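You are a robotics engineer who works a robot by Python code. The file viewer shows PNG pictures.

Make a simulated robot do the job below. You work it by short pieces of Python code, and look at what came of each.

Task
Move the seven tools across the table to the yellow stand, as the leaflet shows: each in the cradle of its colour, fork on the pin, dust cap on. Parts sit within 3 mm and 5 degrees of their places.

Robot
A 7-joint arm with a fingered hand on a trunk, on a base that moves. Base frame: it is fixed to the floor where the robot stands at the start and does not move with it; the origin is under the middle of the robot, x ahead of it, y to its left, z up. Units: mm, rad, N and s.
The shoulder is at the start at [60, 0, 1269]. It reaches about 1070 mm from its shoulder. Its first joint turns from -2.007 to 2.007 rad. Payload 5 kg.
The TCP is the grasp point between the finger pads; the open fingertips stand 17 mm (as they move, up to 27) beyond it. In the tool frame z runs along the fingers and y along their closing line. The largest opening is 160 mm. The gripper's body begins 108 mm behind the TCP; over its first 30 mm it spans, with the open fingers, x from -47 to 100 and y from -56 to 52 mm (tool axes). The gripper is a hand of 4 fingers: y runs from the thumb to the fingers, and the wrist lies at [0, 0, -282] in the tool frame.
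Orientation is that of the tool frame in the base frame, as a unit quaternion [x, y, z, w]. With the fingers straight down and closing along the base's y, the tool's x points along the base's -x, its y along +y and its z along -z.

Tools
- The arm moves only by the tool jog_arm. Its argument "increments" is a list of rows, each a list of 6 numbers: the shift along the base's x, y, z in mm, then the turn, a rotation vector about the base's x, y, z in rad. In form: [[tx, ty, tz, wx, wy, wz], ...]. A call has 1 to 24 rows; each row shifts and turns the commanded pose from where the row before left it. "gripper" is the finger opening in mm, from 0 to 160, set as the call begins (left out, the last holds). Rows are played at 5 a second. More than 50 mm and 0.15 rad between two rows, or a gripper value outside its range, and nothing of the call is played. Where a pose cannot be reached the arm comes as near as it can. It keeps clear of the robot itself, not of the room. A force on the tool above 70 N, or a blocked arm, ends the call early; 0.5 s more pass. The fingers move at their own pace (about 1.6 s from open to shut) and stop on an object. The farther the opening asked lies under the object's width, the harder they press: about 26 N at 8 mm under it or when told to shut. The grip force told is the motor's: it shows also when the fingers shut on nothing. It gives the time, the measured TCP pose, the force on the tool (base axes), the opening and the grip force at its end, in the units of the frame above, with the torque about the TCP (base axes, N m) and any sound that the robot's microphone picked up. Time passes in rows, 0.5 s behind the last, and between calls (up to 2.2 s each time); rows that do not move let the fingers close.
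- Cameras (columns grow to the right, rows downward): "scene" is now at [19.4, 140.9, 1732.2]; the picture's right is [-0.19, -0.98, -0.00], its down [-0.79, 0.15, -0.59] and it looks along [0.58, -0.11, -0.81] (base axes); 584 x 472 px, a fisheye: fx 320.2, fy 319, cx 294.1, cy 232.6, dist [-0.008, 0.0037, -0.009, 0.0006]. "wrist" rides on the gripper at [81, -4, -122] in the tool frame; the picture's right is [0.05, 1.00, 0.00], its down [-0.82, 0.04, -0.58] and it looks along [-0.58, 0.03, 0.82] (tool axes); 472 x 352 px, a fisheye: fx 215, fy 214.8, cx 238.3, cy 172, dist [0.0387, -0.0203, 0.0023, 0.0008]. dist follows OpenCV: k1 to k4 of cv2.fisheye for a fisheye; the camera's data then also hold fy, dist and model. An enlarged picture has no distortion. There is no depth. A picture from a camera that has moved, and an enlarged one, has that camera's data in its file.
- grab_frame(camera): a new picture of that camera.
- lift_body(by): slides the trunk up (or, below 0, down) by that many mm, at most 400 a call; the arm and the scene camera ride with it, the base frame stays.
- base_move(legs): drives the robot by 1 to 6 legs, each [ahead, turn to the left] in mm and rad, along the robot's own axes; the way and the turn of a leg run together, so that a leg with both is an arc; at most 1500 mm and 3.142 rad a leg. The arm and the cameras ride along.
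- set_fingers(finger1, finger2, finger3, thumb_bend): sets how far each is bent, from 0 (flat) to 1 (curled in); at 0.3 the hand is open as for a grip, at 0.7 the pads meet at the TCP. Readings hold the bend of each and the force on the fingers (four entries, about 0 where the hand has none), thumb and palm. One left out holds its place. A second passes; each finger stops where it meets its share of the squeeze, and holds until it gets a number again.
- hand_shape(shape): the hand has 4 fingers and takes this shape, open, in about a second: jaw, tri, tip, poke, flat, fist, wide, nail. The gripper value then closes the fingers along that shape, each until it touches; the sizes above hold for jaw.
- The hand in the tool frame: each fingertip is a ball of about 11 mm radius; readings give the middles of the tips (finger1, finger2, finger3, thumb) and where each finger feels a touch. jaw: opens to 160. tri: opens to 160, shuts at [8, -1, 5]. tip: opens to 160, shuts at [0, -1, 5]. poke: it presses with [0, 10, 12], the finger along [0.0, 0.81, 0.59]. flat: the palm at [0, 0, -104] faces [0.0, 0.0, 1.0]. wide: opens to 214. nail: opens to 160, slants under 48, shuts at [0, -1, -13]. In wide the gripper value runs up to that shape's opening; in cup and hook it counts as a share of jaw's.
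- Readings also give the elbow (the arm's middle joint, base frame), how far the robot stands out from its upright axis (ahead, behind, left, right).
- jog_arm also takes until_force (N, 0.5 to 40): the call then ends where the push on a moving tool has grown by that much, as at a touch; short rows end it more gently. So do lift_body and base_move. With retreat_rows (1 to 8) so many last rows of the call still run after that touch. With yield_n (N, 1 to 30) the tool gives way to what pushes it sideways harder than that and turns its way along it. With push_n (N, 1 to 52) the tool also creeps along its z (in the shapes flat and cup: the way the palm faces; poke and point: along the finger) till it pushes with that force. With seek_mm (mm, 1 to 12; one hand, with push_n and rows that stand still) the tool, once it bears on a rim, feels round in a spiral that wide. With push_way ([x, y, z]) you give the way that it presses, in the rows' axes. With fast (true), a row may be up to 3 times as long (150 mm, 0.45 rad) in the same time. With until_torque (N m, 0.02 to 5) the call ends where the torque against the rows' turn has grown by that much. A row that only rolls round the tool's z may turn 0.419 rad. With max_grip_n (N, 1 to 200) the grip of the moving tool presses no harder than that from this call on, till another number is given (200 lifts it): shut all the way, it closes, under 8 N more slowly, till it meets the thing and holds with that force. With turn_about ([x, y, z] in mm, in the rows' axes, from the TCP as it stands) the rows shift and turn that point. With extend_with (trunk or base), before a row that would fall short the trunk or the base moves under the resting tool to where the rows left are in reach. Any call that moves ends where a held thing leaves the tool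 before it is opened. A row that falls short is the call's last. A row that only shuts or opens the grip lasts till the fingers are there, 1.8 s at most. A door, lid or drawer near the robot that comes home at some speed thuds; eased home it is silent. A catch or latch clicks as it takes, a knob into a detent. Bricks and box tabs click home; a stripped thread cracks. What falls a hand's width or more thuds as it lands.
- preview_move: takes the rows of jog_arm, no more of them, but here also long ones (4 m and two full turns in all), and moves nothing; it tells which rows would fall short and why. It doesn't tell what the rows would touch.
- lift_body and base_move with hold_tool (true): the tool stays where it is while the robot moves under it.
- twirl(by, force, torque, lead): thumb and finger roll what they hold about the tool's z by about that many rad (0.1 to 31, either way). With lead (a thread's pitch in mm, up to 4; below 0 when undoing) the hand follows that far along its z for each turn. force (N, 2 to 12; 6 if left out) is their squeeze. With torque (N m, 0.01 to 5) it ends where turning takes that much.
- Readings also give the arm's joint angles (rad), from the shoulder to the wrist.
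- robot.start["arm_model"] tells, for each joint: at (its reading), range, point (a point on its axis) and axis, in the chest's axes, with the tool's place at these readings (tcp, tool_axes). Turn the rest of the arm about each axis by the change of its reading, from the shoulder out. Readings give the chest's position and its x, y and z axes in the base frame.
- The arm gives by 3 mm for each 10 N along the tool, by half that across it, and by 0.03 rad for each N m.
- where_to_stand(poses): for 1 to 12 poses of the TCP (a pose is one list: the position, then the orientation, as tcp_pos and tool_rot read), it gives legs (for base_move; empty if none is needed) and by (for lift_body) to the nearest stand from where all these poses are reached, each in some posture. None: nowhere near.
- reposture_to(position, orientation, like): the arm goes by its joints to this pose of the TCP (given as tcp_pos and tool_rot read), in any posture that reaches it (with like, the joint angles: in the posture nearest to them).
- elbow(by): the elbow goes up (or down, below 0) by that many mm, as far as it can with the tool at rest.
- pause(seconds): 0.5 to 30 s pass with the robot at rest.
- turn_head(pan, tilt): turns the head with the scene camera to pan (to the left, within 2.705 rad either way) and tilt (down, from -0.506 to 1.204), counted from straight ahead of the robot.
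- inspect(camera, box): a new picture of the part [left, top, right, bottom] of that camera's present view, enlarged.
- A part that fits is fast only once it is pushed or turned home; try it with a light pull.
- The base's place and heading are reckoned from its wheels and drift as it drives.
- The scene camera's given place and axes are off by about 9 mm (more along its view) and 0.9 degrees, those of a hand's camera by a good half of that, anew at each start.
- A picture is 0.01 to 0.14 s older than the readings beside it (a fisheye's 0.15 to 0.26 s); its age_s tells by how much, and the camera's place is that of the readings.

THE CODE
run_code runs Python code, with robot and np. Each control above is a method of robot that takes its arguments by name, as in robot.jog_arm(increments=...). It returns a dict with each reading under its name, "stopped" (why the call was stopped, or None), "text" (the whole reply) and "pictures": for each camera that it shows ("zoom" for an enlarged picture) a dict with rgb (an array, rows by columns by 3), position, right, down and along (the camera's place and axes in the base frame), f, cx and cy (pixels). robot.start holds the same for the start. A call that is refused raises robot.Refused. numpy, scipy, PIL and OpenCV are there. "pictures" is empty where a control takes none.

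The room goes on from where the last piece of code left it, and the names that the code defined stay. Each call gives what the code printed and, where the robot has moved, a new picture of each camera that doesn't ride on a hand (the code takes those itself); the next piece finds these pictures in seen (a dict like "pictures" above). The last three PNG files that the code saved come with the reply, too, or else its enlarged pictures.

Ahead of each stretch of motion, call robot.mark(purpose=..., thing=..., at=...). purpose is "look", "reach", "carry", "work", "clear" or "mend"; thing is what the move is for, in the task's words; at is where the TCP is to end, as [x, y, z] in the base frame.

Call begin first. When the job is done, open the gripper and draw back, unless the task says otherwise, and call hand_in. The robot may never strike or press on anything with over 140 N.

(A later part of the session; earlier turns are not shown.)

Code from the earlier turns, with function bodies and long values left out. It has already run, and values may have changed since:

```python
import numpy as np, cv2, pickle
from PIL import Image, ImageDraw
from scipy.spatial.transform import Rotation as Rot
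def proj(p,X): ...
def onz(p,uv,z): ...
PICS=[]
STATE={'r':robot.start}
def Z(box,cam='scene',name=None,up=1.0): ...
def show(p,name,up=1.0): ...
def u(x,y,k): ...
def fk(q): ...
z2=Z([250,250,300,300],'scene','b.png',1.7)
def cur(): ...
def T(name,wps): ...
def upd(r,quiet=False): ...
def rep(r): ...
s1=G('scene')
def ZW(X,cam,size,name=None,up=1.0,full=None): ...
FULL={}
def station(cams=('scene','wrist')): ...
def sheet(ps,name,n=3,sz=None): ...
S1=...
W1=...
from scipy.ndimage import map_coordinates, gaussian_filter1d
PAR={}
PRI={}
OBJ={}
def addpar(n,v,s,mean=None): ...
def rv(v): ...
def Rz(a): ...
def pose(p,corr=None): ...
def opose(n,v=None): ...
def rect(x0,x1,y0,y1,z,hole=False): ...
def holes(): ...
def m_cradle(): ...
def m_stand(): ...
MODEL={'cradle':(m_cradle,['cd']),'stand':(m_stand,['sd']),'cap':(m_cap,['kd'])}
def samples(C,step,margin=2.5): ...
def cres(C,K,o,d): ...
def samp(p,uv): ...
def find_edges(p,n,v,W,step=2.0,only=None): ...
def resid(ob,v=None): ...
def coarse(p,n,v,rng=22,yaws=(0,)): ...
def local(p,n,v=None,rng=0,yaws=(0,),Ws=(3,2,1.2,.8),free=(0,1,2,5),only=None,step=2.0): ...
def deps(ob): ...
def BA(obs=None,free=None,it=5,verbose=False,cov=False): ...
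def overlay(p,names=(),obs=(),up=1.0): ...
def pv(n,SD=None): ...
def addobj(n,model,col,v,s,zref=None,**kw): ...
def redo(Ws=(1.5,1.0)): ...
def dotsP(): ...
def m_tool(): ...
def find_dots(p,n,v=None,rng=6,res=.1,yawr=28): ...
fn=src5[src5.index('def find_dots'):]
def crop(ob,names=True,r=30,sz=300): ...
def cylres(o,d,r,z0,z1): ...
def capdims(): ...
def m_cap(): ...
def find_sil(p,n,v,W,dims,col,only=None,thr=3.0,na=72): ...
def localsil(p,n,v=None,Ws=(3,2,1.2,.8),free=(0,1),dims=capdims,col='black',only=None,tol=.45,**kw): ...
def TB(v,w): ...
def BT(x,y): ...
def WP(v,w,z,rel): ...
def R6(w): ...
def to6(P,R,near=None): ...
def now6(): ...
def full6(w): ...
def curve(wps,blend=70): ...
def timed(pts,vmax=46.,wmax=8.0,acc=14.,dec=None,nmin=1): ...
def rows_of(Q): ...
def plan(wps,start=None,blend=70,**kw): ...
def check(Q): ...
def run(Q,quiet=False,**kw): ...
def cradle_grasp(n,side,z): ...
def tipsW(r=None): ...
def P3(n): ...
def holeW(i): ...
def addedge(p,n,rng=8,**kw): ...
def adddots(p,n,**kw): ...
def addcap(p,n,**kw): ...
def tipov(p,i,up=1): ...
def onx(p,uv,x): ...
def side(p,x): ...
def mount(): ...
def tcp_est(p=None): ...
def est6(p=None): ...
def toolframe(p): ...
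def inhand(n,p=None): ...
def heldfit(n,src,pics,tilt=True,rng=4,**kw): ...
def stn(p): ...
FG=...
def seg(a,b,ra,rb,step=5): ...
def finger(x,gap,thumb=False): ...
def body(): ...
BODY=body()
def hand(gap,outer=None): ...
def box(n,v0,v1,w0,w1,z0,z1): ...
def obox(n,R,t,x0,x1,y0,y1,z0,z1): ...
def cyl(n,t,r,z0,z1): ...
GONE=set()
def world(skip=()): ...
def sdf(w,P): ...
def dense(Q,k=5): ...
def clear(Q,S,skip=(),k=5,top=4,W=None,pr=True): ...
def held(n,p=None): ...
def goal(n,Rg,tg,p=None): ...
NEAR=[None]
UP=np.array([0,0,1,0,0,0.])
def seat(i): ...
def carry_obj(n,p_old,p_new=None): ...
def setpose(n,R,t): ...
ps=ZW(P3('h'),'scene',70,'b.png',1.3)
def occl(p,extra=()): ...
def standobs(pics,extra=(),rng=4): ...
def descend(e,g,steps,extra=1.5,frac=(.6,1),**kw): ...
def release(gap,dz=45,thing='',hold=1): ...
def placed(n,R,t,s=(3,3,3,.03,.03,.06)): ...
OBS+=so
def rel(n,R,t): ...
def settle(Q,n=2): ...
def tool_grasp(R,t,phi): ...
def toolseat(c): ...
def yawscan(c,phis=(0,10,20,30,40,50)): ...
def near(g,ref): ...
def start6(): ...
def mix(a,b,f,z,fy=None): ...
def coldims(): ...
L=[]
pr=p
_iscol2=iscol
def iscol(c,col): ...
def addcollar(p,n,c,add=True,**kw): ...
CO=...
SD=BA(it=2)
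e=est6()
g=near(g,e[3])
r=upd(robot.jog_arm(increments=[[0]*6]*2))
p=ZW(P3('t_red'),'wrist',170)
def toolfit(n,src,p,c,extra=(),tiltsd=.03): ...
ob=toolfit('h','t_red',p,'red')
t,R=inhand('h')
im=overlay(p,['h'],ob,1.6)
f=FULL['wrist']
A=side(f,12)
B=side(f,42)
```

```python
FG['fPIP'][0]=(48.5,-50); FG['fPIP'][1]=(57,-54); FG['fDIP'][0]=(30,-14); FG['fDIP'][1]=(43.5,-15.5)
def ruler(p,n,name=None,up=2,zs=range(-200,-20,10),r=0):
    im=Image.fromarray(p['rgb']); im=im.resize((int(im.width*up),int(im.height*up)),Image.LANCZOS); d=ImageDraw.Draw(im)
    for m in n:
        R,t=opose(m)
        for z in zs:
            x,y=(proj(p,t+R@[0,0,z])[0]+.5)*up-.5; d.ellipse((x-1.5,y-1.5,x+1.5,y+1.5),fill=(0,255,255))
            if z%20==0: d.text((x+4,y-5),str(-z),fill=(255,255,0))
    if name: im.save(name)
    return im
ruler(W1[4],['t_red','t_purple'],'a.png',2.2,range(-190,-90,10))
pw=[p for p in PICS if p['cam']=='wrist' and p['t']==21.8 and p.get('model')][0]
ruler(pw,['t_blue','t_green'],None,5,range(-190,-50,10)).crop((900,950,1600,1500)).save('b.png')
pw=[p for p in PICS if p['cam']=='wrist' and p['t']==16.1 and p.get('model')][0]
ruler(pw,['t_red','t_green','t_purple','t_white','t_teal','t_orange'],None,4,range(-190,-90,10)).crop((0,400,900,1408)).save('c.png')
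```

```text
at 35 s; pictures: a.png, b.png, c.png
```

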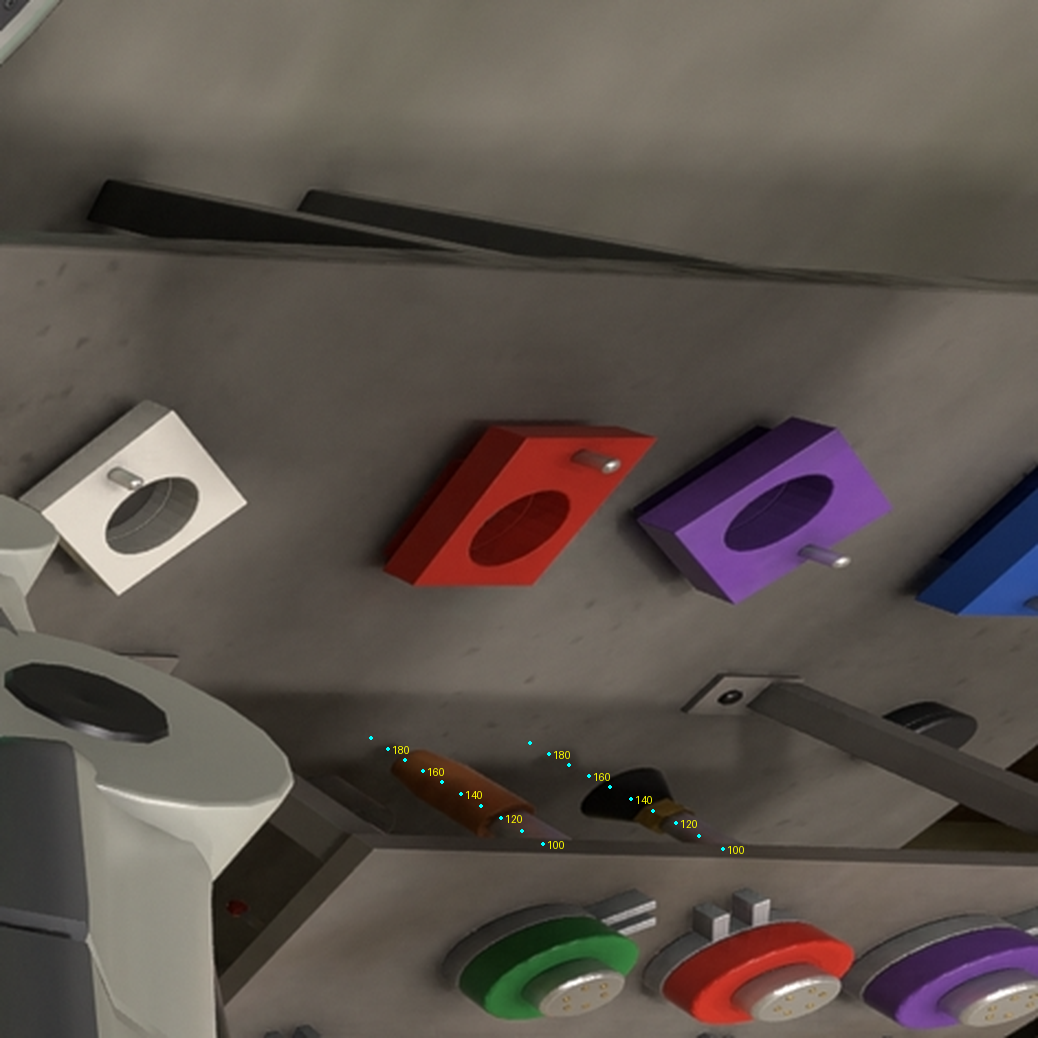

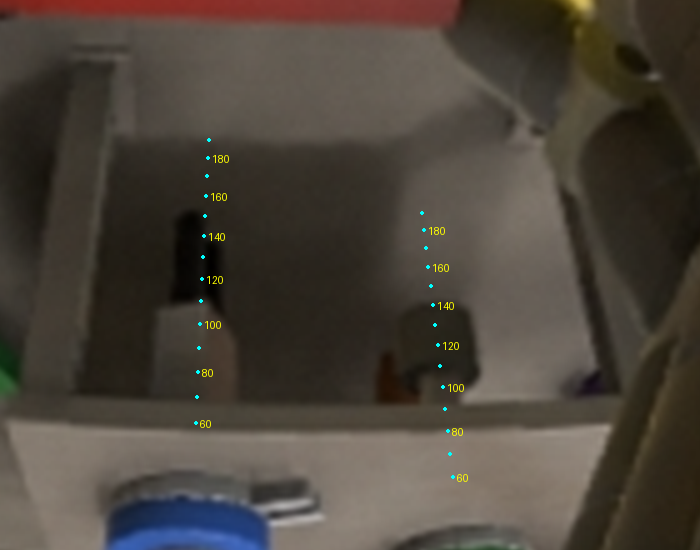

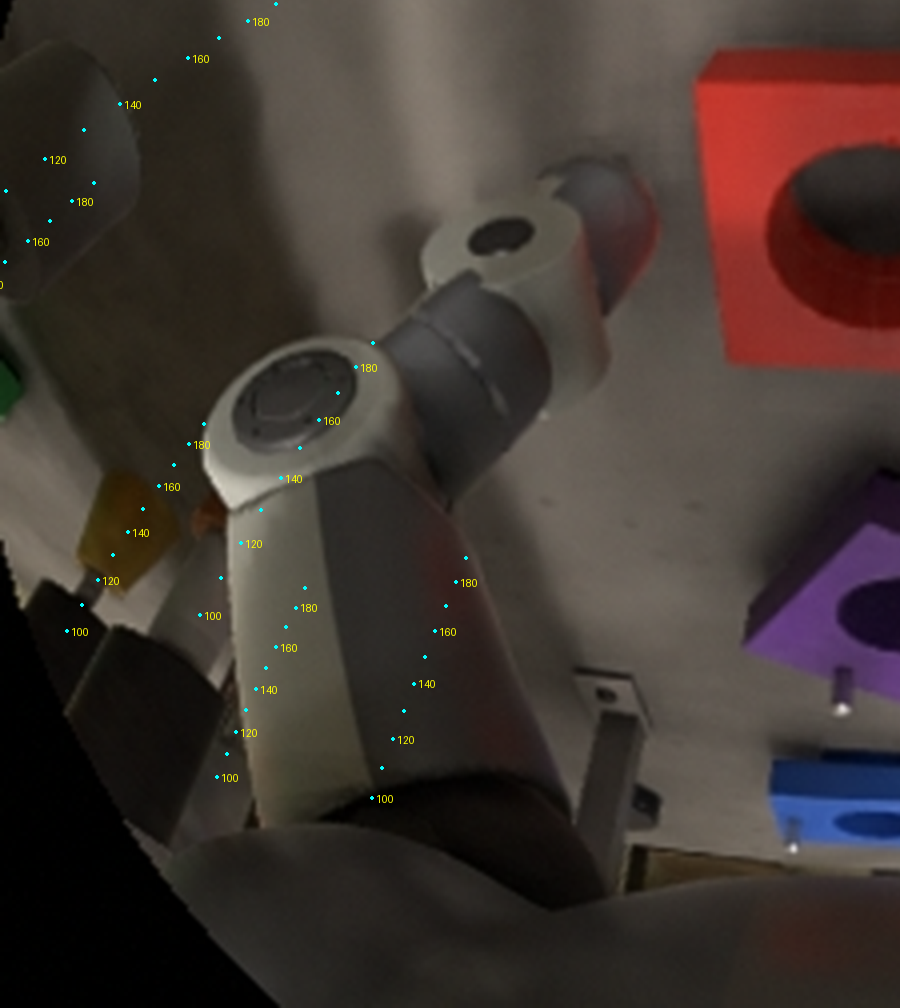

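```python
LEN=dict(red=172,purple=150,blue=153,green=135,teal=163,orange=178,white=175)
def heldtool(n,c,p=None):
    t,R=inhand(n,p); S=np.array([[0,0,z,17] for z in np.arange(-LEN[c]+17,-35,5)]+[[0,0,-20,26],[36,0,-26,9]],float); S[:,:3]=S[:,:3]@R.T+t; return S
def toolcarry(c,zc=None,hov=12):
    e=start6(); NEAR[0]=e[3]-(np.degrees(PAR['h'][5])%360-195.3); R,t=toolseat(c); g=goal('h',R,t); NEAR[0]=None
    gh=g+(LEN[c]-30+hov)*UP; top=zc or 947.5+LEN[c]+16-10
    a_=e.copy(); a_[2]=top+4; b_=gh.copy(); b_[2]=top+4
    Q=settle(plan([e+(LEN[c]-30+8)*UP,a_,mix(a_,b_,.12,top+4,.05),mix(a_,b_,.93,top+4,1),gh],start=e,blend=[5,28,40,30],acc=7,dec=9,vmax=42))
    return Q,g
Q,g=toolcarry('red'); print(np.c_[[BT(*q[:2]) for q in Q],Q[:,2:4]].round().tolist())
GONE.add('t_red'); clear(Q,hand(48,10),skip=['rack']); i0=np.argmax(Q[:,2]>Q[0,2]+LEN['red']-30); clear(Q[i0:],heldtool('h','red')); print(len(Q)-1,check(Q))
```

```text
[[455.0, -4.0, 937.0, 259.0], [455.0, -4.0, 942.0, 259.0], [455.0, -4.0, 953.0, 259.0], [455.0, -4.0, 971.0, 259.0], [455.0, -4.0, 995.0, 259.0], [455.0, -4.0, 1026.0, 259.0], [455.0, -4.0, 1064.0, 259.0], [455.0, -4.0, 1105.0, 259.0], [461.0, -29.0, 1130.0, 258.0], [471.0, -68.0, 1130.0, 255.0], [481.0, -108.0, 1130.0, 250.0], [491.0, -148.0, 1130.0, 245.0], [501.0, -188.0, 1130.0, 240.0], [511.0, -227.0, 1130.0, 235.0], [521.0, -267.0, 1130.0, 230.0], [531.0, -307.0, 1130.0, 226.0], [541.0, -345.0, 1130.0, 221.0], [548.0, -374.0, 1122.0, 218.0], [552.0, -390.0, 1107.0, 217.0], [554.0, -399.0, 1096.0, 217.0], [555.0, -402.0, 1091.0, 217.0], [555.0, -402.0, 1091.0, 217.0], [555.0, -402.0, 1091.0, 217.0]]
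  clear: [('t_green', (16.1, np.float64(0.0), [-35, 34, -14])), ('t_orange', (22.7, np.float64(0.0), [0, 50, -16])), ('t_teal', (25.4, np.float64(0.0), [35, 34, -14])), ('t_purple', (41.4, np.float64(0.0), [30, 16, 6]))]
  clear: [('c_red', (12.0, np.float64(13.0), [-1, 0, 145])), ('t_green', (20.8, np.float64(2.6), [-1, 0, 145])), ('rack', (25.5, np.float64(0.0), [-1, 0, 145])), ('stand', (27.6, np.float64(13.0), [-1, 0, 145]))]
22 every row is in reach
at 35 s; pictures: scene
```

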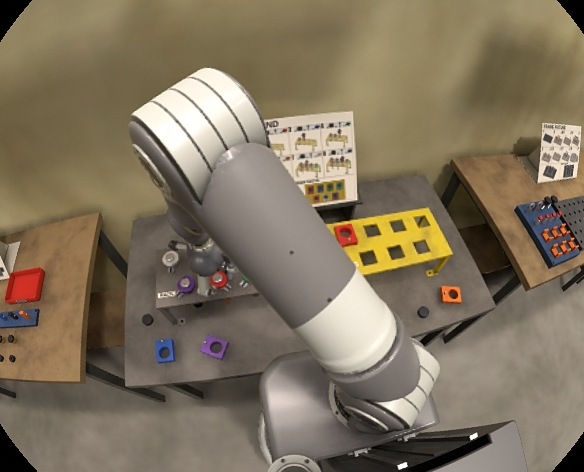

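```python
def timed(pts,vmax=46.,wmax=8.0,acc=14.,dec=None,nmin=1,alat=24.):
    dec=dec or acc; d=np.diff(pts,axis=0)
    ds=np.maximum(np.linalg.norm(d[:,:3],axis=1),np.linalg.norm(d[:,3:],axis=1)*vmax/wmax); s=np.r_[0,np.cumsum(ds+1e-9)]; S=s[-1]
    g=np.linspace(0,S,500); h=g[1]; P=np.stack([np.interp(g,s,pts[:,k]) for k in range(3)],1)
    sg=max(6/h,1); kap=np.linalg.norm(gaussian_filter1d(np.gradient(np.gradient(P,h,axis=0),h,axis=0),sg,axis=0,mode='nearest'),axis=1)
    v=np.minimum(vmax,np.sqrt(alat/np.maximum(kap,1e-9))); v[0]=v[-1]=0
    for i in range(1,len(v)): v[i]=min(v[i],np.sqrt(v[i-1]**2+2*acc*h))
    for i in range(len(v)-2,-1,-1): v[i]=min(v[i],np.sqrt(v[i+1]**2+2*dec*h))
    t=np.r_[0,np.cumsum(2*h/(v[1:]+v[:-1]))]
    N=max(int(np.ceil(t[-1]-.02)),nmin); sn=np.interp(np.linspace(0,t[-1],N+1),t,g)
    return np.stack([np.interp(sn,s,pts[:,k]) for k in range(6)],1)
Q,g=toolcarry('red'); print(len(Q)-1,np.c_[[BT(*q[:2]) for q in Q],Q[:,2:4]].round().tolist())
if len(Q)<=25:
    pg=FULL['wrist']; robot.mark(purpose='carry',thing='red tool',at=list(map(float,g[:3])))
    r=run(Q); print(r['finger forces']); station(); carry_obj('h',pg)
    ph=ZW(P3('h')-[0,0,40],'wrist',150,'a.png',2)
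```

```text
24 [[455.0, -4.0, 937.0, 259.0], [455.0, -4.0, 940.0, 259.0], [455.0, -4.0, 950.0, 259.0], [455.0, -4.0, 966.0, 259.0], [455.0, -4.0, 989.0, 259.0], [455.0, -4.0, 1018.0, 259.0], [455.0, -4.0, 1054.0, 259.0], [455.0, -4.0, 1089.0, 259.0], [456.0, -5.0, 1116.0, 259.0], [460.0, -21.0, 1129.0, 259.0], [466.0, -48.0, 1130.0, 257.0], [474.0, -81.0, 1130.0, 254.0], [484.0, -119.0, 1130.0, 249.0], [494.0, -158.0, 1130.0, 244.0], [504.0, -198.0, 1130.0, 239.0], [514.0, -237.0, 1130.0, 234.0], [523.0, -276.0, 1130.0, 229.0], [533.0, -315.0, 1130.0, 224.0], [542.0, -352.0, 1129.0, 220.0], [549.0, -378.0, 1119.0, 218.0], [552.0, -392.0, 1105.0, 217.0], [554.0, -400.0, 1095.0, 217.0], [555.0, -402.0, 1091.0, 217.0], [555.0, -402.0, 1091.0, 217.0], [555.0, -402.0, 1091.0, 217.0]]
t 40.2 tcp [639.7, -243.4, 1091.5] yaw -142.66 tilt [-0.18  0.18] F [-0.6, 0.5, -4.2] T [0.0, -0.01, -0.02] gap 36.5 grip 26.8 | stopped: None
   extra {'mean force': [0.21, 0.06, -4.16], 'touch': [[24.7, 10.9, 6.0], [0.4, 27.0, 6.6], [-24.9, 12.0, 6.2], [-0.7, -25.1, 3.1]], "joints allow a turn about the tool's z of": [4.189, -4.189]}
   rows 24 err [-0.75  0.14  0.22  0.22 -0.01  0.14]
[8.5, 9.0, 8.4, 0.1, 21.6, 0.0]
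at 40 s; pictures: scene, a.png
```

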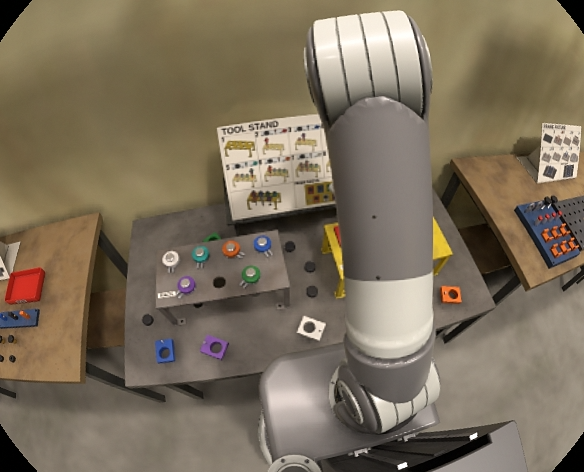

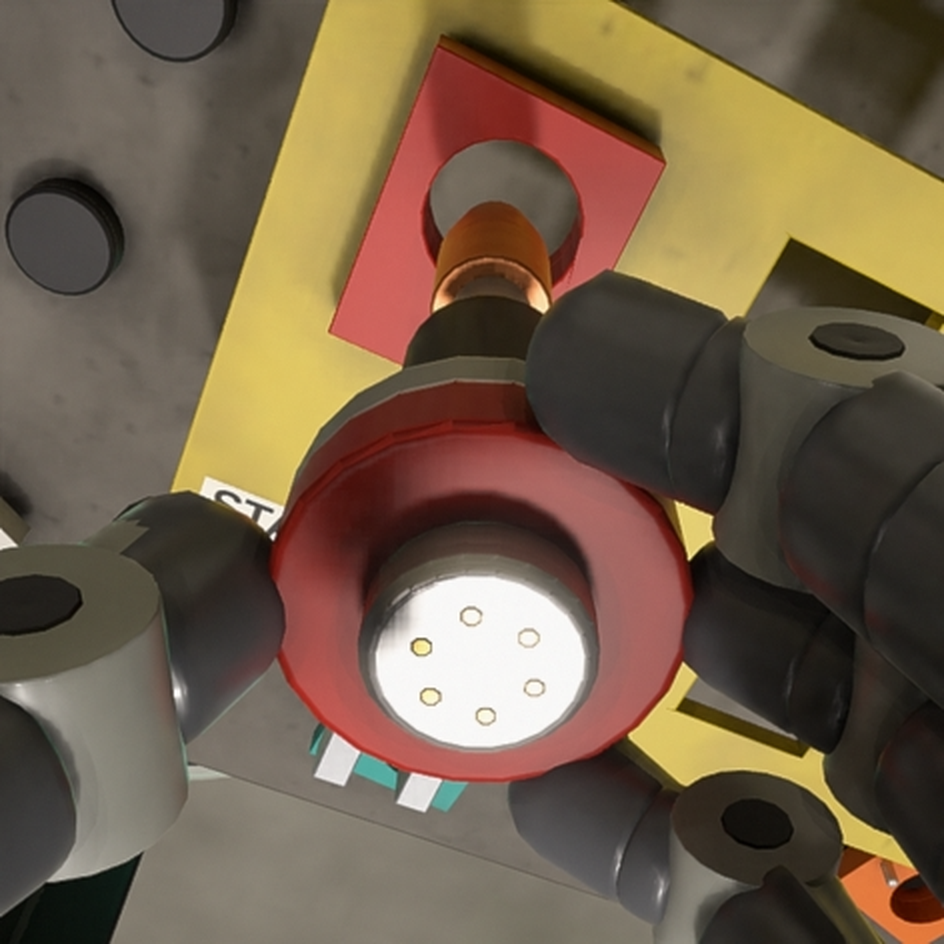

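```python
fn2=fn.replace("d=np.clip(d,0,None)*ok;","""bg=np.stack([ndi.median_filter(c[::4,::4,k],13) for k in range(3)],-1).repeat(4,0).repeat(4,1)[:len(g),:len(g)]
    if np.median(bg.min(-1)[np.hypot(X,Y)<9])>215: d=ndi.gaussian_filter(np.minimum(np.linalg.norm(c-bg,axis=-1),45),.6/res)*(bg.min(-1)>200)
    d=np.clip(d,0,None)*ok;""").replace("<1.9; mx","<2.2; mx")
exec(fn2)
def toolheld(c,cr=None):
    ph=ZW(P3('h'),'wrist',130); ob=toolfit('h','h',ph,c); print('   in hand',inhand('h')[0],'axis',inhand('h')[1][:,2].round(4))
    pc=ZW(P3('c_'+c),'wrist',90); pd_=ZW(P3('c_'+c),'wrist',170)
    S=heldtool('h',c); so=standobs([pc,pd_],[S,held('c_'+c)+[0,0,0,2]])
    oc=local(pc,'c_'+c,rng=0,only=occl(pc,[S])('c_'+c)); print('   cradle',(oc['v']-PAR['c_'+c])[:3],len(oc['K']),round(oc['rms'],2))
    OBS.extend(so+[oc]); SD=BA(it=2); BA(ob,free=lambda m:m=='h',it=3); pv(stn(pc),SD); pv('h'); rel('c_'+c,*seat(IDX[c]))
    print('goal-est',goal('h',*toolseat(c))-est6())
    sheet([overlay(ph,['h'],ob,1.3),ruler(dict(pc,rgb=np.array(overlay(pc,['c_'+c],[oc]+so))),['h'],up=1.3),overlay(pd_,['stand'],so,1.3)],'a.png',3,600)
    return ob
IDX=dict(red=0,blue=1,green=2,teal=3,orange=4,white=5,purple=6)
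ob=toolheld('red')
```

```text
h [ 638.16 -242.78 1101.38    0.2     0.4   196.08] +- [0.13 0.09 0.23 0.16 0.09 0.09]
   n [6, 27, 26] rms [0.17, 0.15, 0.02]
   in hand [-0.05  0.27 -9.9 ] axis [ 0.  0. -1.]
112 stand [-3.39  1.3  -2.89] -0.01 51 0.03
   cradle [-3.63  0.29 -4.  ] 86 0.06
st_wrist_40.2 [ 1.85 -0.09  2.22 -0.15 -0.07 -0.02] +- [0.55 0.58 0.47 0.08 0.08 0.05]
h [ 640.7  -243.3  1104.19    0.03    0.33  196.02] 
c_red off [-0.15  0.42 -0.06] rot [-0.05  0.12  0.01]
goal-est [  -1.13   -0.95 -156.48   -0.59   -0.03   -0.33]
at 40 s; pictures: a.png
```

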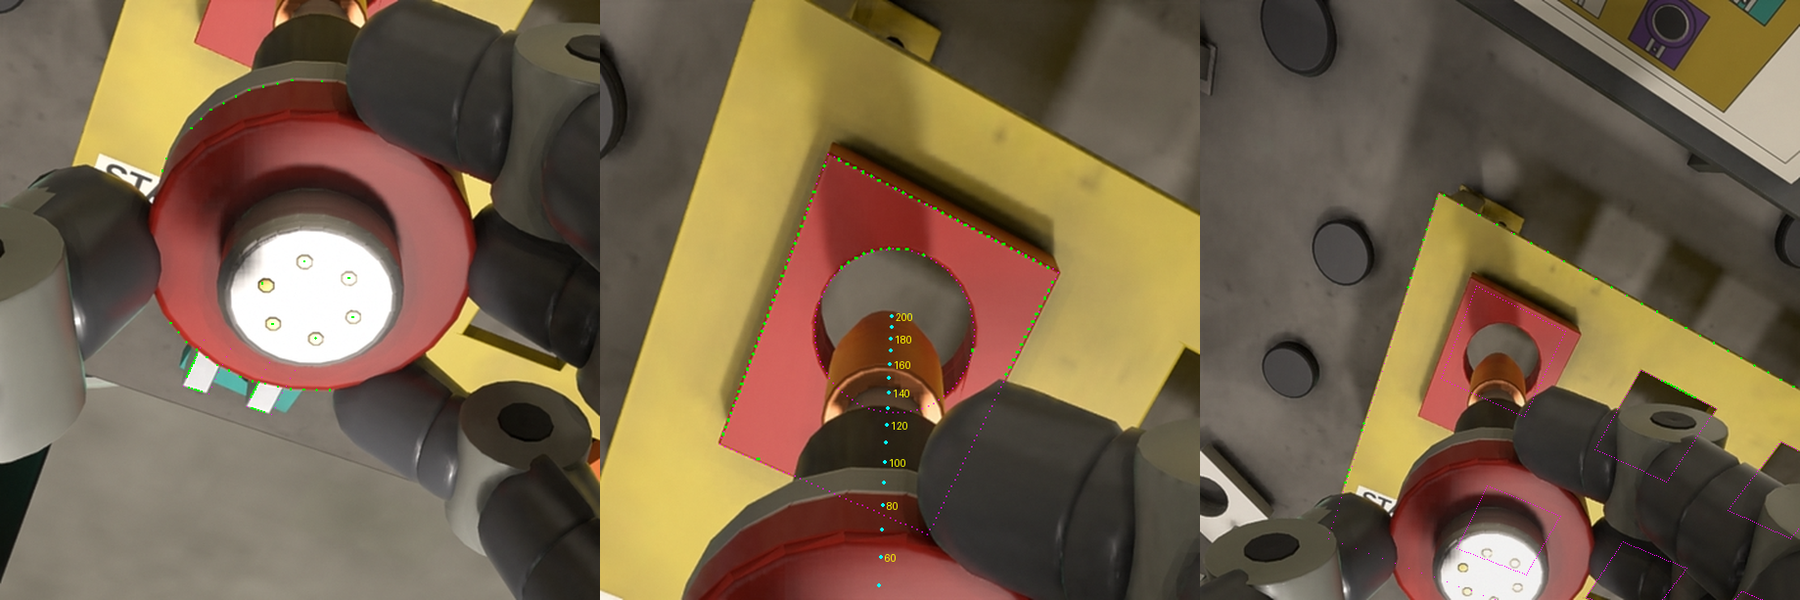

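```python
def lower(c,above=30):
    e=est6(); g=goal('h',*toolseat(c)); pg=FULL['wrist']; a_=g.copy(); a_[2]=e[2]-10
    Q=settle(plan([a_,g+above*UP],start=e,blend=5,acc=5,dec=5,vmax=26)); r=run(Q); station(); carry_obj('h',pg); return r
r=lower('red'); show(FULL['wrist'],'b.png',2)
ob=toolheld('red')
```

```text
t 42.9 tcp [639.8, -243.6, 963.4] yaw -143.02 tilt [0.07 0.15] F [-0.9, 0.8, -3.8] T [0.03, -0.01, 0.02] gap 35.5 grip 25.7 | stopped: None
   extra {'mean force': [0.32, -0.28, -3.77], 'touch': [[24.1, 10.6, 5.0], [-0.4, 27.6, 6.3], [-24.5, 12.0, 5.8], [-0.4, -24.9, 3.2]], "joints allow a turn about the tool's z of": [3.84, -4.363]}
   rows 13 err [ 0.92  0.26 -3.89  0.18  0.2   0.24]
h [ 639.6  -243.28  974.2     0.34    0.07  195.54] +- [0.21 0.15 0.36 0.15 0.1  0.09]
   n [6, 16, 25] rms [0.07, 0.11, 0.02]
   in hand [  0.34   0.76 -10.45] axis [ 0.    0.01 -1.  ]
117 stand [ 0.38  1.23 -0.91] -0.12 76 0.12
   cradle [1.01 0.86 1.  ] 25 0.1
st_wrist_42.9 [-0.43 -0.3   0.16 -0.06  0.14  0.2 ] +- [0.44 0.47 0.4  0.06 0.06 0.04]
h [ 638.94 -244.05  974.75    0.28    0.23  195.77] 
c_red off [-0.18  0.68  0.31] rot [ 0.09  0.19 -0.2 ]
goal-est [  0.7   -0.3  -26.69  -0.54  -0.28  -0.23]
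at 43 s; pictures: scene, b.png, a.png
```

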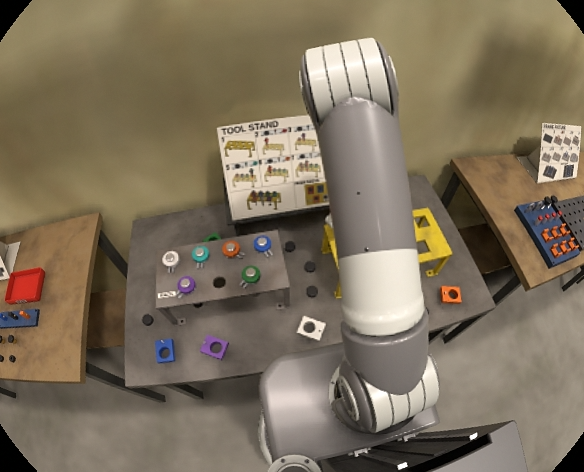

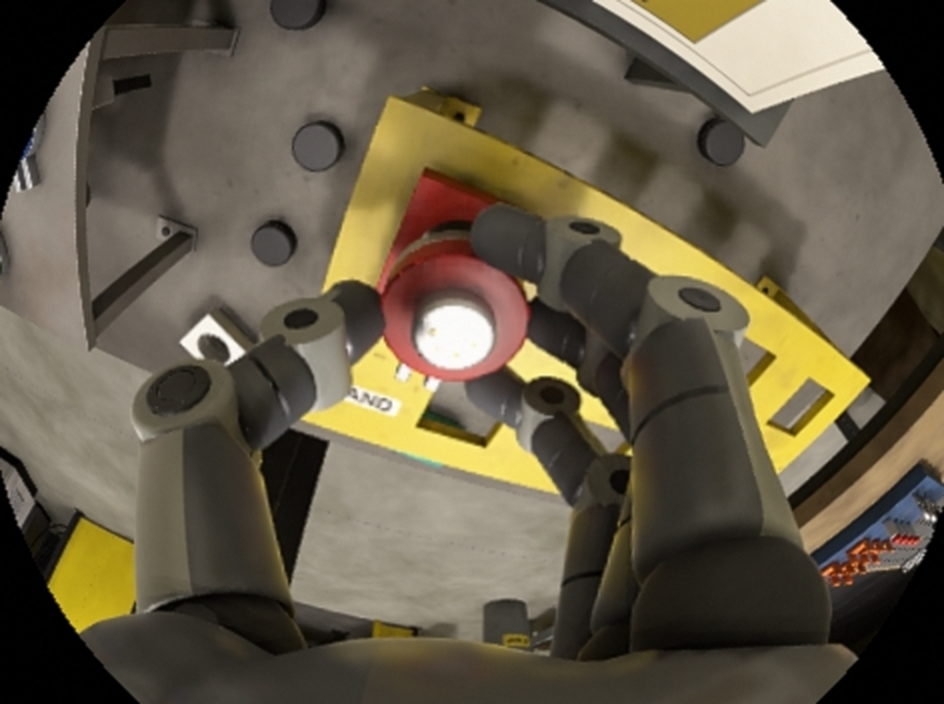

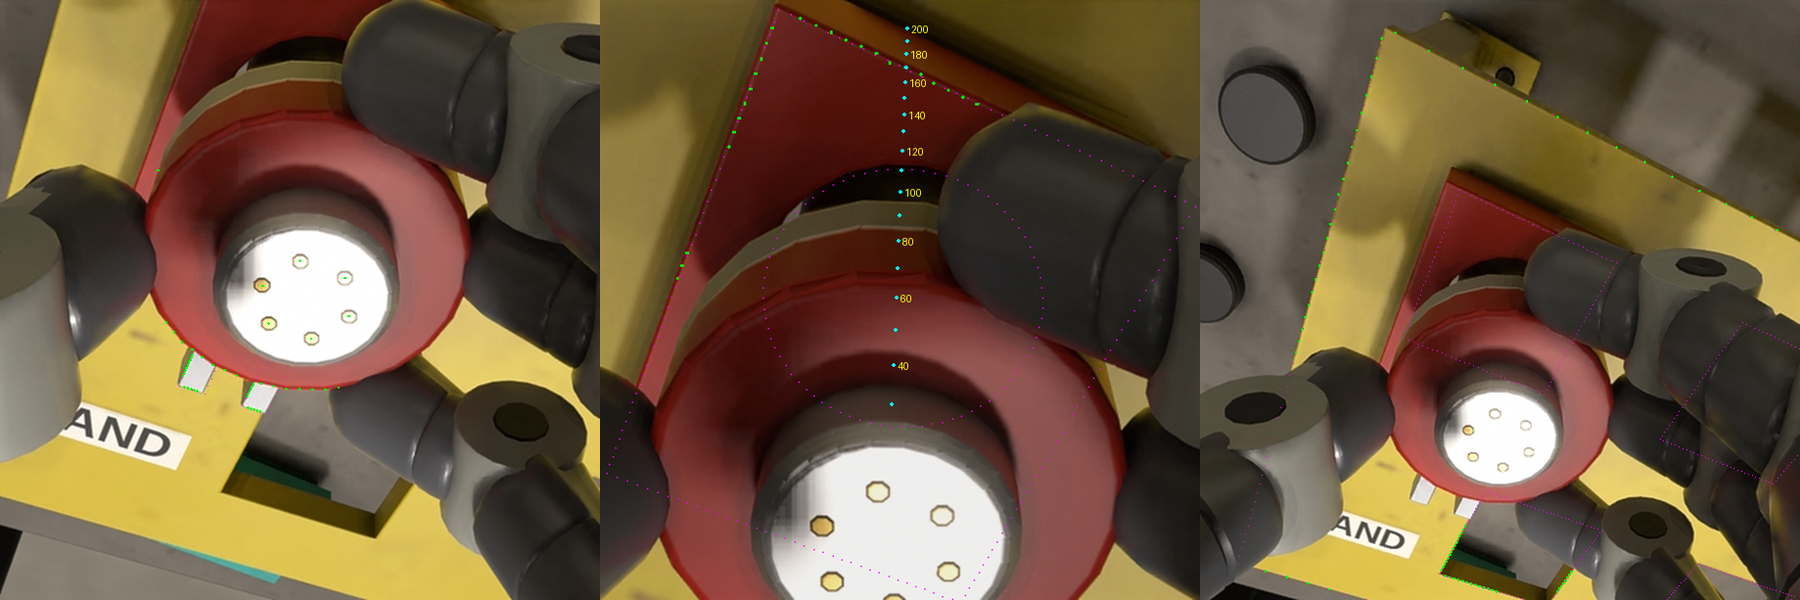

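```python
src10=r'''
def hidden(p,X,skip=(),extra=(),margin=2.0):
    o,_=pose(p); d=X-o; L=np.linalg.norm(d,axis=1); d=d/L[:,None]; hid=np.zeros(len(X),bool)
    for w in world():
        if w[0] in skip or w[0]=='table': continue
        if w[1]=='b':
            oo=(o-w[2])@w[3]; dd=d@w[3]; dd=np.where(np.abs(dd)<1e-9,1e-9,dd); h=w[4]+[margin,margin,0]
            t1=(-h-oo)/dd; t2=(h-oo)/dd; tn=np.minimum(t1,t2).max(1); tf=np.maximum(t1,t2).min(1)
            hid|=(tn<tf)&(tn>0)&(tn<L-1.5)
        else:
            oo=o-w[2]; hid|=(cylres(oo,d,w[3]+margin,-w[4],w[4])<0)&((w[4]-oo[2])/d[:,2]<L-1.5)&(d[:,2]<0)
    if p['cam']=='wrist':
        P,R=tcp_est(p); ft=np.array(STATE['r']['fingertips']); g=2*(ft[1,1]-10.5); go=2*(ft[0,1]-10.5)
        S=hand(g,go)[:-len(BODY)]; S=np.vstack([S,[[x,y,-113,11] for x in(-30,0,30) for y in range(-45,46,10)]])
        for e in extra: S=np.vstack([S,e])
        dc=S[:,:3]@R.T+P-o; l=np.linalg.norm(dc,axis=1); ang=np.arcsin(np.clip((S[:,3]+margin)/l,0,1))
        hid|=((np.arccos(np.clip(d@(dc/l[:,None]).T,-1,1))<ang)&(l[None]<L[:,None]+5)).any(1)
        c=(X-o)@pose(p)[1]; hid|=np.arccos(c[:,2]/L)>1.05
    else:
        r=STATE['r']; Pk,Rk,pts,ax=fk(r['joint angles']); C=np.array(r['chest axes']).T; pts=np.r_[pts,[Pk]]@C.T+r['chest position']
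        S=np.vstack([seg(pts[a],pts[b],ra,ra,25) for a,b,ra in((0,1,95),(1,3,80),(3,5,68),(5,6,65),(6,7,100))]+[seg(pts[3],pts[3]+1,100,100)])
        dc=S[:,:3]-o; l=np.linalg.norm(dc,axis=1); ang=np.arcsin(np.clip(S[:,3]/l,0,1))
        hid|=((np.arccos(np.clip(d@(dc/l[:,None]).T,-1,1))<ang)).any(1)
    return hid
def vis(p,n,extra=()):
    def only(Pm,N,K):
        R,t=opose(n); sk=[n]+(['stand leg','stand leg foot'] if n=='stand' else [])
        return ~hidden(p,Pm@R.T+t,sk,extra)
    return only
def inview(f,X,m=12):
    uv=proj(f,X); H,W=f['rgb'].shape[:2]; return (uv[:,0]>m)&(uv[:,0]<W-m)&(uv[:,1]>m)&(uv[:,1]<H-m)
def survey(cam='wrist',extra=(),skip=(),maxd=520,pr=False,names=None):
    f=FULL[cam]; o,_=pose(f); out=[]
    for n in list(names or OBJ):
        if n in GONE or n in skip or n=='stand' or len(n)<3 or n[1]!='_': continue
        R,t=opose(n); D=np.linalg.norm(t-o); m=OBJ[n]['model']
        if D>maxd: continue
        Pm=dotsP() if m=='tool' else samples(MODEL[m][0](),8)[0]; X=Pm@R.T+t; ok=inview(f,X,5)&~hidden(f,X,[n],extra)
        if ok.mean()<{'tool':.99,'cap':.55,'cradle':.22}[m]: continue
        uv=proj(f,X[ok]); s=max(np.ptp(uv,axis=0).max()*1.15+14,(60 if cam=='wrist' else 70)); c=(uv.min(0)+uv.max(0))/2
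        H,W=f['rgb'].shape[:2]; h=min(s/2,170); cx=min(max(c[0],h),W-h); cy=min(max(c[1],h),H-h); p=Z([cx-h,cy-h,cx+h,cy+h],cam)
        if m=='tool':
            ob=find_dots(p,n,rng=4,yawr=6); ob=ob if ob and ob['rms']<.12 else None
            if ob: ob['sig']=np.maximum(ob['sig'],ob['rms']*1.5)
        elif m=='cap': ob=localsil(p,n,only=vis(p,n,extra))
        else: ob=local(p,n,only=vis(p,n,extra),Ws=(2.5,1.5,1,.8))
        if ob and (m=='tool' or len(ob['K'])>15): out.append(ob)
    if names is None or 'stand' in names:
        R,t=opose('stand'); Pm,N,K=samples(m_stand(),6); X=Pm@R.T+t; ok=inview(f,X,4)&~hidden(f,X,['stand','stand leg','stand leg foot'],extra)&(np.linalg.norm(X-o,axis=1)<maxd)
        uv=proj(f,X); left=ok.copy(); h=60 if cam=='wrist' else 40; H,W=f['rgb'].shape[:2]; done=[]
        for it in range(6):
            if left.sum()<8: break
            U=uv[left]; cnt=(np.abs(U[:,None]-U[None]).max(2)<h*.9).sum(1); c=U[cnt.argmax()]
            if cnt.max()<6: break
            cx=min(max(c[0],h),W-h); cy=min(max(c[1],h),H-h); p=Z([cx-h,cy-h,cx+h,cy+h],cam); left&=~(np.abs(uv-[cx,cy]).max(1)<h)
            v0=vis(p,'stand',extra); prev_=list(done)
            def only(Pm,N,K,v0=v0,prev_=prev_,box=(cx,cy)):
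                u_=proj(f,Pm@R.T+t); m=v0(Pm,N,K)&(np.abs(u_-box).max(1)<h)
                for b in prev_: m&=~(np.abs(u_-b).max(1)<h)
                return m
            done.append((cx,cy)); ob=local(p,'stand',only=only,Ws=(2.5,1.5,1,.8))
            if ob and len(ob['K'])>12: out.append(ob)
    OBS.extend(out); return out
def solve(obs,free=(),pr=True):
    s={stn(o['p']) for o in obs}; use=[o for o in OBS if stn(o['p']) in s or o['obj'] in free]
    SD=BA(use,free=lambda m:m in s or m in free,it=3)
    if pr:
        for n in list(s)+list(free):
            if n in SD: pv(n,SD)
        print('   ',[(o['obj'],len(o['K']),round(float(np.sqrt(np.mean(resid(o)**2))),2)) for o in obs])
'''
exec(src10)
X=onz(FULL['wrist'],u(720,143,2),PAR['zk'][0]); addobj('k_G','cap','black',[X[0],X[1],0,0,0,0],[30,30,0,0,0,0],'zk'); print(BT(*X[:2]))
p=ZW(X,'wrist',60); o=localsil(p,'k_G',Ws=(5,3,2,1),only=vis(p,'k_G')); PAR['k_G'][:]=o['v']
OBS[:]=[o for o in OBS if not(o['p']['t']==42.9)]
so=survey(extra=[heldtool('h','red')]); solve(so,['k_G'])
BA(ob,free=lambda m:m=='h',it=3); print('goal-est',goal('h',*toolseat('red'))-est6())
sheet([overlay(o['p'],[o['obj']],[o]) for o in so],'a.png',5,360)
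for t,p in {p['t']:p for p in PICS if p['cam']=='wrist' and p['t']>30}.items(): print(t,p['position'],p['tcp'],PAR[stn(p)][:3])
```

```text
[ 676.4  -560.91]
st_wrist_42.9 [-0.39 -1.01  0.41  0.09  0.13  0.07] +- [0.05 0.05 0.06 0.01 0.01 0.01]
    [('c_red', 47, 0.26), ('c_white', 62, 0.14), ('k_B', 55, 0.16), ('k_C', 53, 0.15), ('stand', 144, 0.14), ('stand', 69, 0.17), ('stand', 23, 0.12)]
goal-est [  0.75  -0.05 -26.83  -0.41  -0.42  -0.22]
31.4 [ 453.6  196.  1059.3] [443.3 115.9 937.4] [-0.3  -0.3  -0.67]
32.7 [ 451.6  195.7 1059.6] [440.9 114.2 937.8] [0. 0. 0.]
33.6 [ 451.8  196.2 1059.4] [442.  115.7 938.6] [0. 0. 0.]
34.7 [ 450.9  194.6 1059. ] [442.  113.5 936.6] [0. 0. 0.]
40.2 [ 699.5 -190.4 1213. ] [ 639.7 -243.4 1091.5] [ 2.13 -0.12  2.87]
42.9 [ 700.3 -191.2 1085.5] [ 639.8 -243.6  963.4] [-0.39 -1.01  0.41]
at 43 s; pictures: a.png
```

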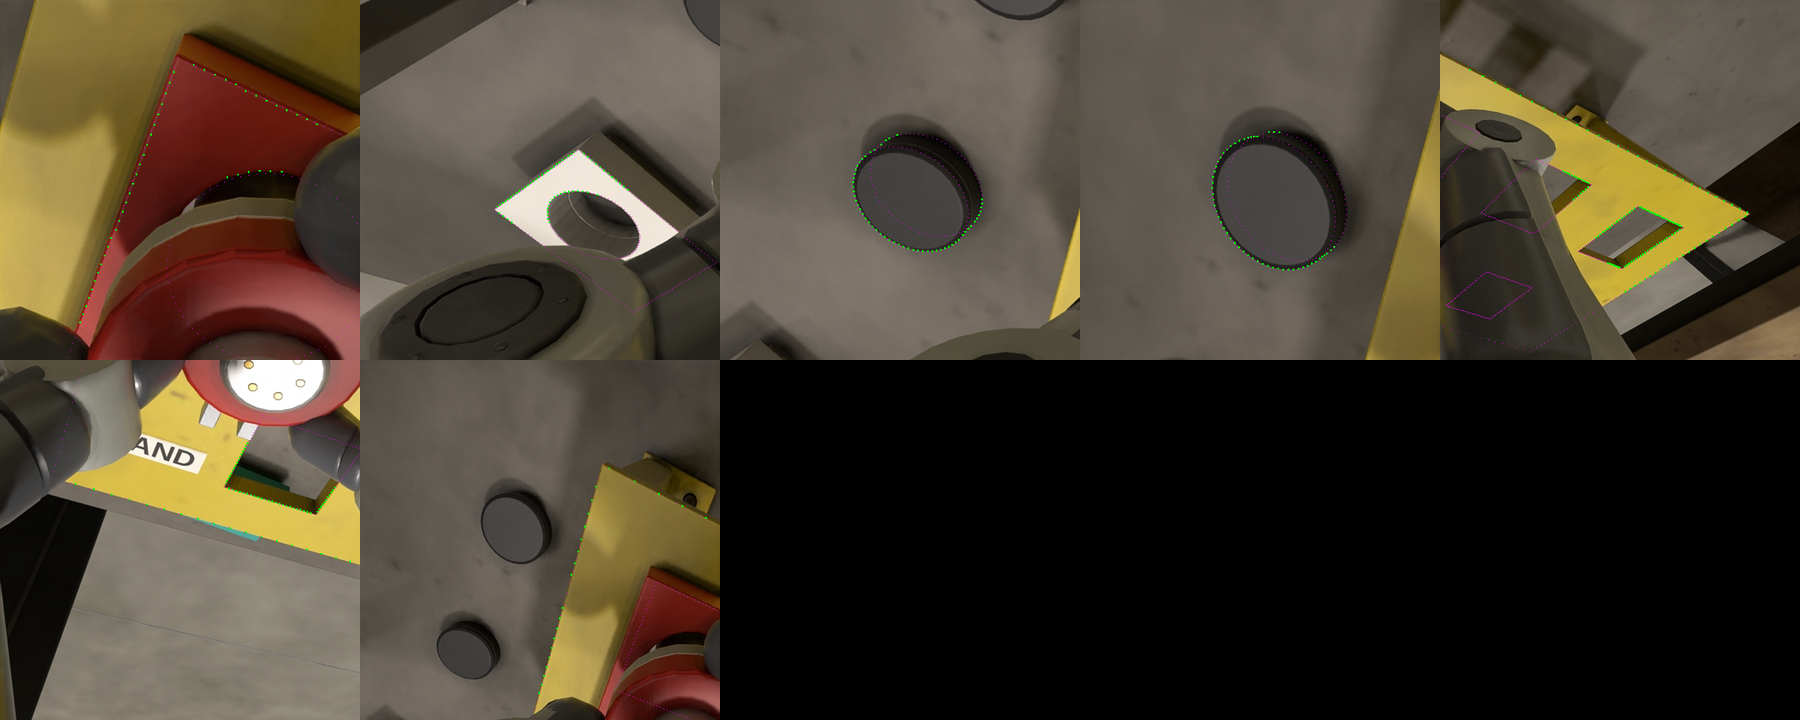

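```python
OBS[:]=[o for o in OBS if not(o['p']['t']==40.2)]
def flat(c):
    n='c_'+c; R,t=seat(IDX[c]); PRI[n][0][2:5]=[t[2],0,0]; PRI[n][1][2:5]=[.1,.0005,.0005]
flat('red'); SD=BA(it=2); flat('red'); rel('c_red',*seat(0)); pv('wrist',SD); pv(stn(FULL['wrist']),SD)
BA(ob,free=lambda m:m=='h',it=3); g=goal('h',*toolseat('red')); e=est6(); print('goal-est',g-e)
pg=FULL['wrist']
r=descend(e,g,[1.5,3,4,4,3.5,3,3,2.5,2,1.5],extra=2.5,until_force=9); print(r['finger forces'])
station(); carry_obj('h',pg); ph=ZW(P3('h'),'wrist',150,'a.png',1.6)
```

```text
c_red off [-0.22  0.65  0.24] rot [ 0.    0.   -0.16]
wrist [ 6.1   1.35  1.16 -0.59  0.81  0.04] +- [0.32 0.34 0.38 0.03 0.05 0.06]
st_wrist_42.9 [ 0.41 -0.63  0.98  0.05  0.11  0.08] +- [0.49 0.52 0.37 0.03 0.03 0.03]
goal-est [  0.77  -0.01 -26.86  -0.35  -0.42  -0.21]
t 45.2 tcp [639.8, -244.0, 936.7] yaw -143.64 tilt [ 0.14 -0.44] F [-0.8, -0.4, -0.7] T [-0.03, -0.08, 0.01] gap 35.5 grip 26.4 | stopped: None
   extra {'touch': [[23.7, 10.7, 6.0], [0.5, 27.0, 6.0], [-24.4, 12.6, 5.9], [0.4, -25.2, 3.1]], "joints allow a turn about the tool's z of": [3.491, -4.363]}
   rows 10 err [-0.12 -0.52  1.26 -0.17 -0.13  0.13]
[8.6, 9.1, 8.4, 0.0, 21.9, 0.0]
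at 45 s; pictures: scene, a.png
```

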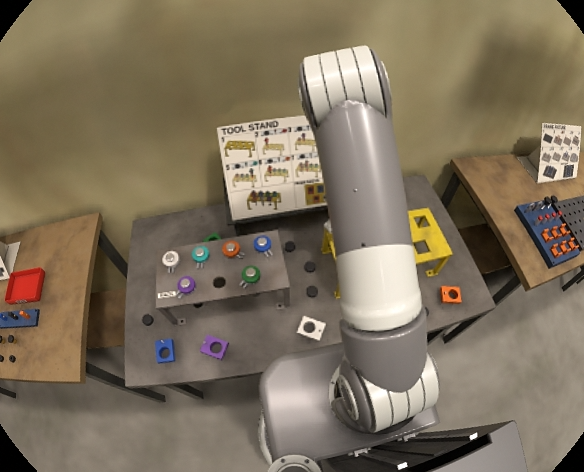

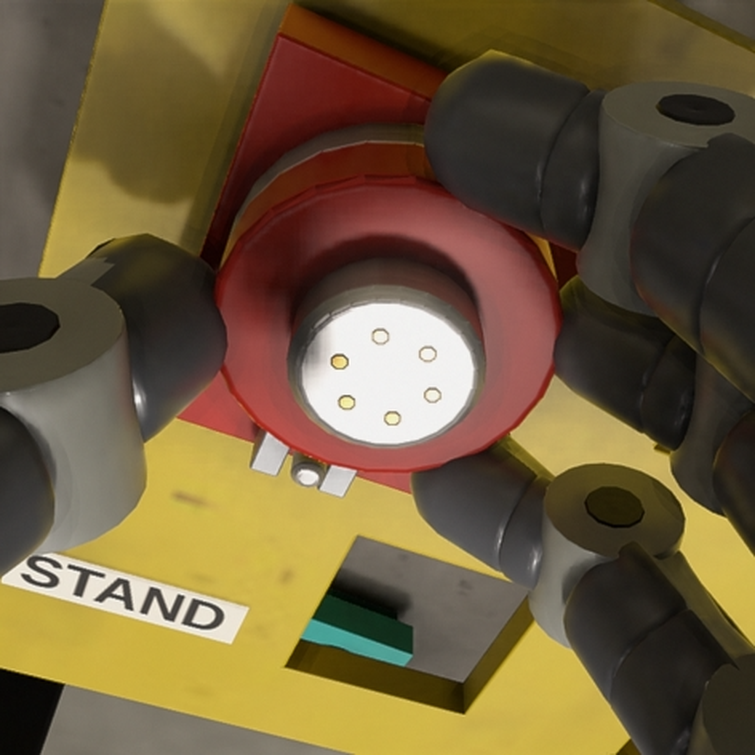

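```python
def release(gap,dz=45,thing='',hold=1):
    e=start6(); Q=plan([e+dz*UP],start=e,acc=10,dec=8); Q=settle(np.r_[[e]*hold,Q],1)
    robot.mark(purpose='clear',thing=thing,at=list(map(float,Q[-1,:3]))); return run(Q,gripper=gap)
def aftertool(c):
    station(); placed('t_'+c,*toolseat(c),s=(3,3,3,.0005,.0005,.06)); n='t_'+c
    p=ZW(P3(n),'wrist',120); d=find_dots(p,n,rng=5,yawr=8); d['sig']=np.maximum(d['sig'],d['rms']*1.5); PAR[n][:]=d['v']
    o1=localsil(p,n,Ws=(2,1.2,.8),dims=coldims,col=c+'~',thr=5,only=vis(p,n)); o2=local(p,n,Ws=(1.5,1,.8),free=(0,1,5),step=1.0,only=vis(p,n))
    obs=[o for o in(d,o1,o2) if o]; OBS.extend(obs); so=survey(skip=[n]); solve(obs+so,[n,'c_'+c]); rel(n,*toolseat(c)); rel('c_'+c,*seat(IDX[c]))
    overlay(p,[],obs,1.5).save('a.png')
r=release(64,45,'red tool'); aftertool('red')
```

```text
t 47.7 tcp [640.2, -243.8, 981.7] yaw -143.64 tilt [ 0.29 -0.51] F [0.4, -0.7, -0.3] T [-0.01, -0.02, 0.0] gap 64.6 grip 0.1 | stopped: None
   extra {"joints allow a turn about the tool's z of": [3.84, -4.363]}
   rows 7 err [ 0.94 -0.82 -0.76 -0.01 -0.05 -0.09]
st_wrist_47.7 [-0.49 -0.85 -0.66  0.03  0.01 -0.  ] +- [0.04 0.05 0.05 0.01 0.01 0.01]
t_red [ 639.99 -244.03  946.77    0.     -0.02  195.25] +- [0.1  0.08 0.21 0.03 0.03 0.08]
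c_red [ 640.   -243.9   917.59    0.     -0.02  195.43] +- [0.02 0.02 0.05 0.03 0.03 0.04]
    [('t_red', 6, 0.04), ('t_red', 35, 0.19), ('t_red', 19, 0.05), ('c_red', 48, 0.14), ('c_white', 54, 0.15), ('c_teal', 48, 0.07), ('k_B', 55, 0.19), ('k_C', 55, 0.21), ('stand', 124, 0.13), ('stand', 36, 0.16), ('stand', 28, 0.06)]
t_red off [ 0.04  0.12 -0.82] rot [ 0.    0.02 -0.18]
c_red off [-0.23  0.64  0.08] rot [ 0.    0.02 -0.07]
at 48 s; pictures: scene, a.png
```

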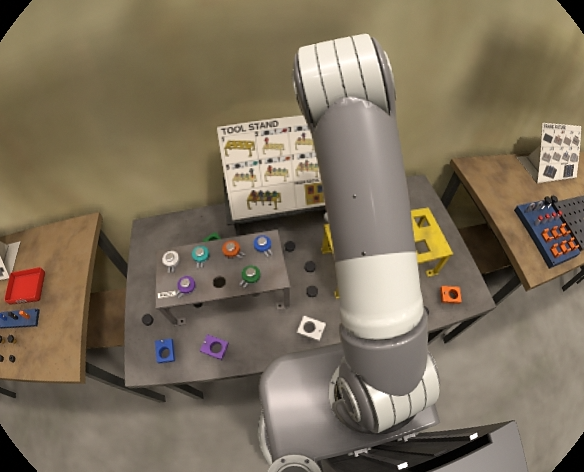

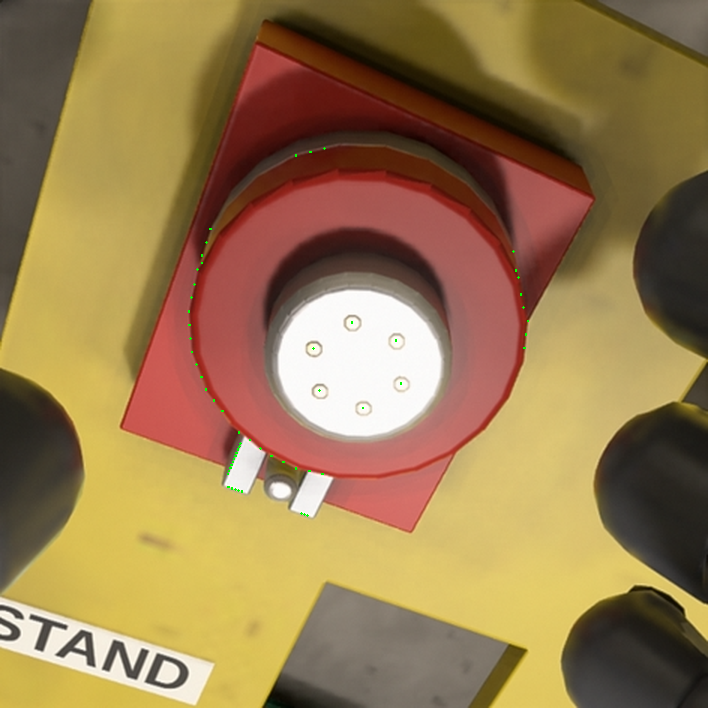

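```python
def toolseat(c): R,t=opose('c_'+c); return Rz(PAR['c_'+c][5]),t+[0,0,29.3]
def handov(p,S,up,tcp=None,R=None):
    im=Image.fromarray(p['rgb']); im=im.resize((int(im.width*up),int(im.height*up)),Image.LANCZOS)
    R=Rot.from_quat(p['q']).as_matrix(); C=S[:,:3]@R.T+p['tcp']; o,Rc=pose(p); M=np.zeros((im.height,im.width),np.uint8)
    for c,r in zip(C,S[:,3]):
        e=(c-o)/np.linalg.norm(c-o); e1=np.cross(e,[0,0,1]); e1/=np.linalg.norm(e1); e2=np.cross(e,e1); t=np.linspace(0,6.28,16)[:,None]
        cv2.fillPoly(M,[((proj(p,c+r*(e1*np.cos(t)+e2*np.sin(t)))+.5)*up).astype(np.int32)],255)
    A=np.array(im); cs,_=cv2.findContours(M,cv2.RETR_LIST,cv2.CHAIN_APPROX_NONE); cv2.drawContours(A,cs,-1,(0,255,0),1); return Image.fromarray(A)
handov(s1,hand(160),7).crop((3200,1300,4088,2150)).save('a.png')
handov(ps,hand(67),1.5).save('b.png')
for n in OBJ:
    if n.startswith('k_'): print(n,BT(*P3(n)[:2]))
R,t=opose('stand'); print([BT(*(t+R@[a,b,0])[:2]) for a in(-100,100) for b in(195,-195)])
w=[x for x in world() if x[0]=='rack'][0]; print([BT(*(w[2]+w[3]@[a,b,0])[:2]) for a in(-100,100) for b in(195,-195)],w[2][2]+5)
f=FULL['wrist']; pz=Z([300,0,440,110],'wrist','c.png',1.8)
```

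```text
k_A [433.45 281.44]
k_B [ 444.86 -276.81]
k_C [ 536.56 -291.29]
k_D [ 335.75 -378.66]
k_F [ 631.97 -239.38]
k_E [ 285.4  -620.42]
k_G [ 678.89 -565.55]
[array([ 405.78, -348.53]), array([ 408.48, -738.52]), array([ 605.77, -347.15]), array([ 608.48, -737.14])]
[array([401.79, 191.35]), array([ 404.5 , -198.64]), array([601.78, 192.74]), array([ 604.49, -197.25])] 917.0880111370668
at 48 s; pictures: a.png, b.png, c.png
```

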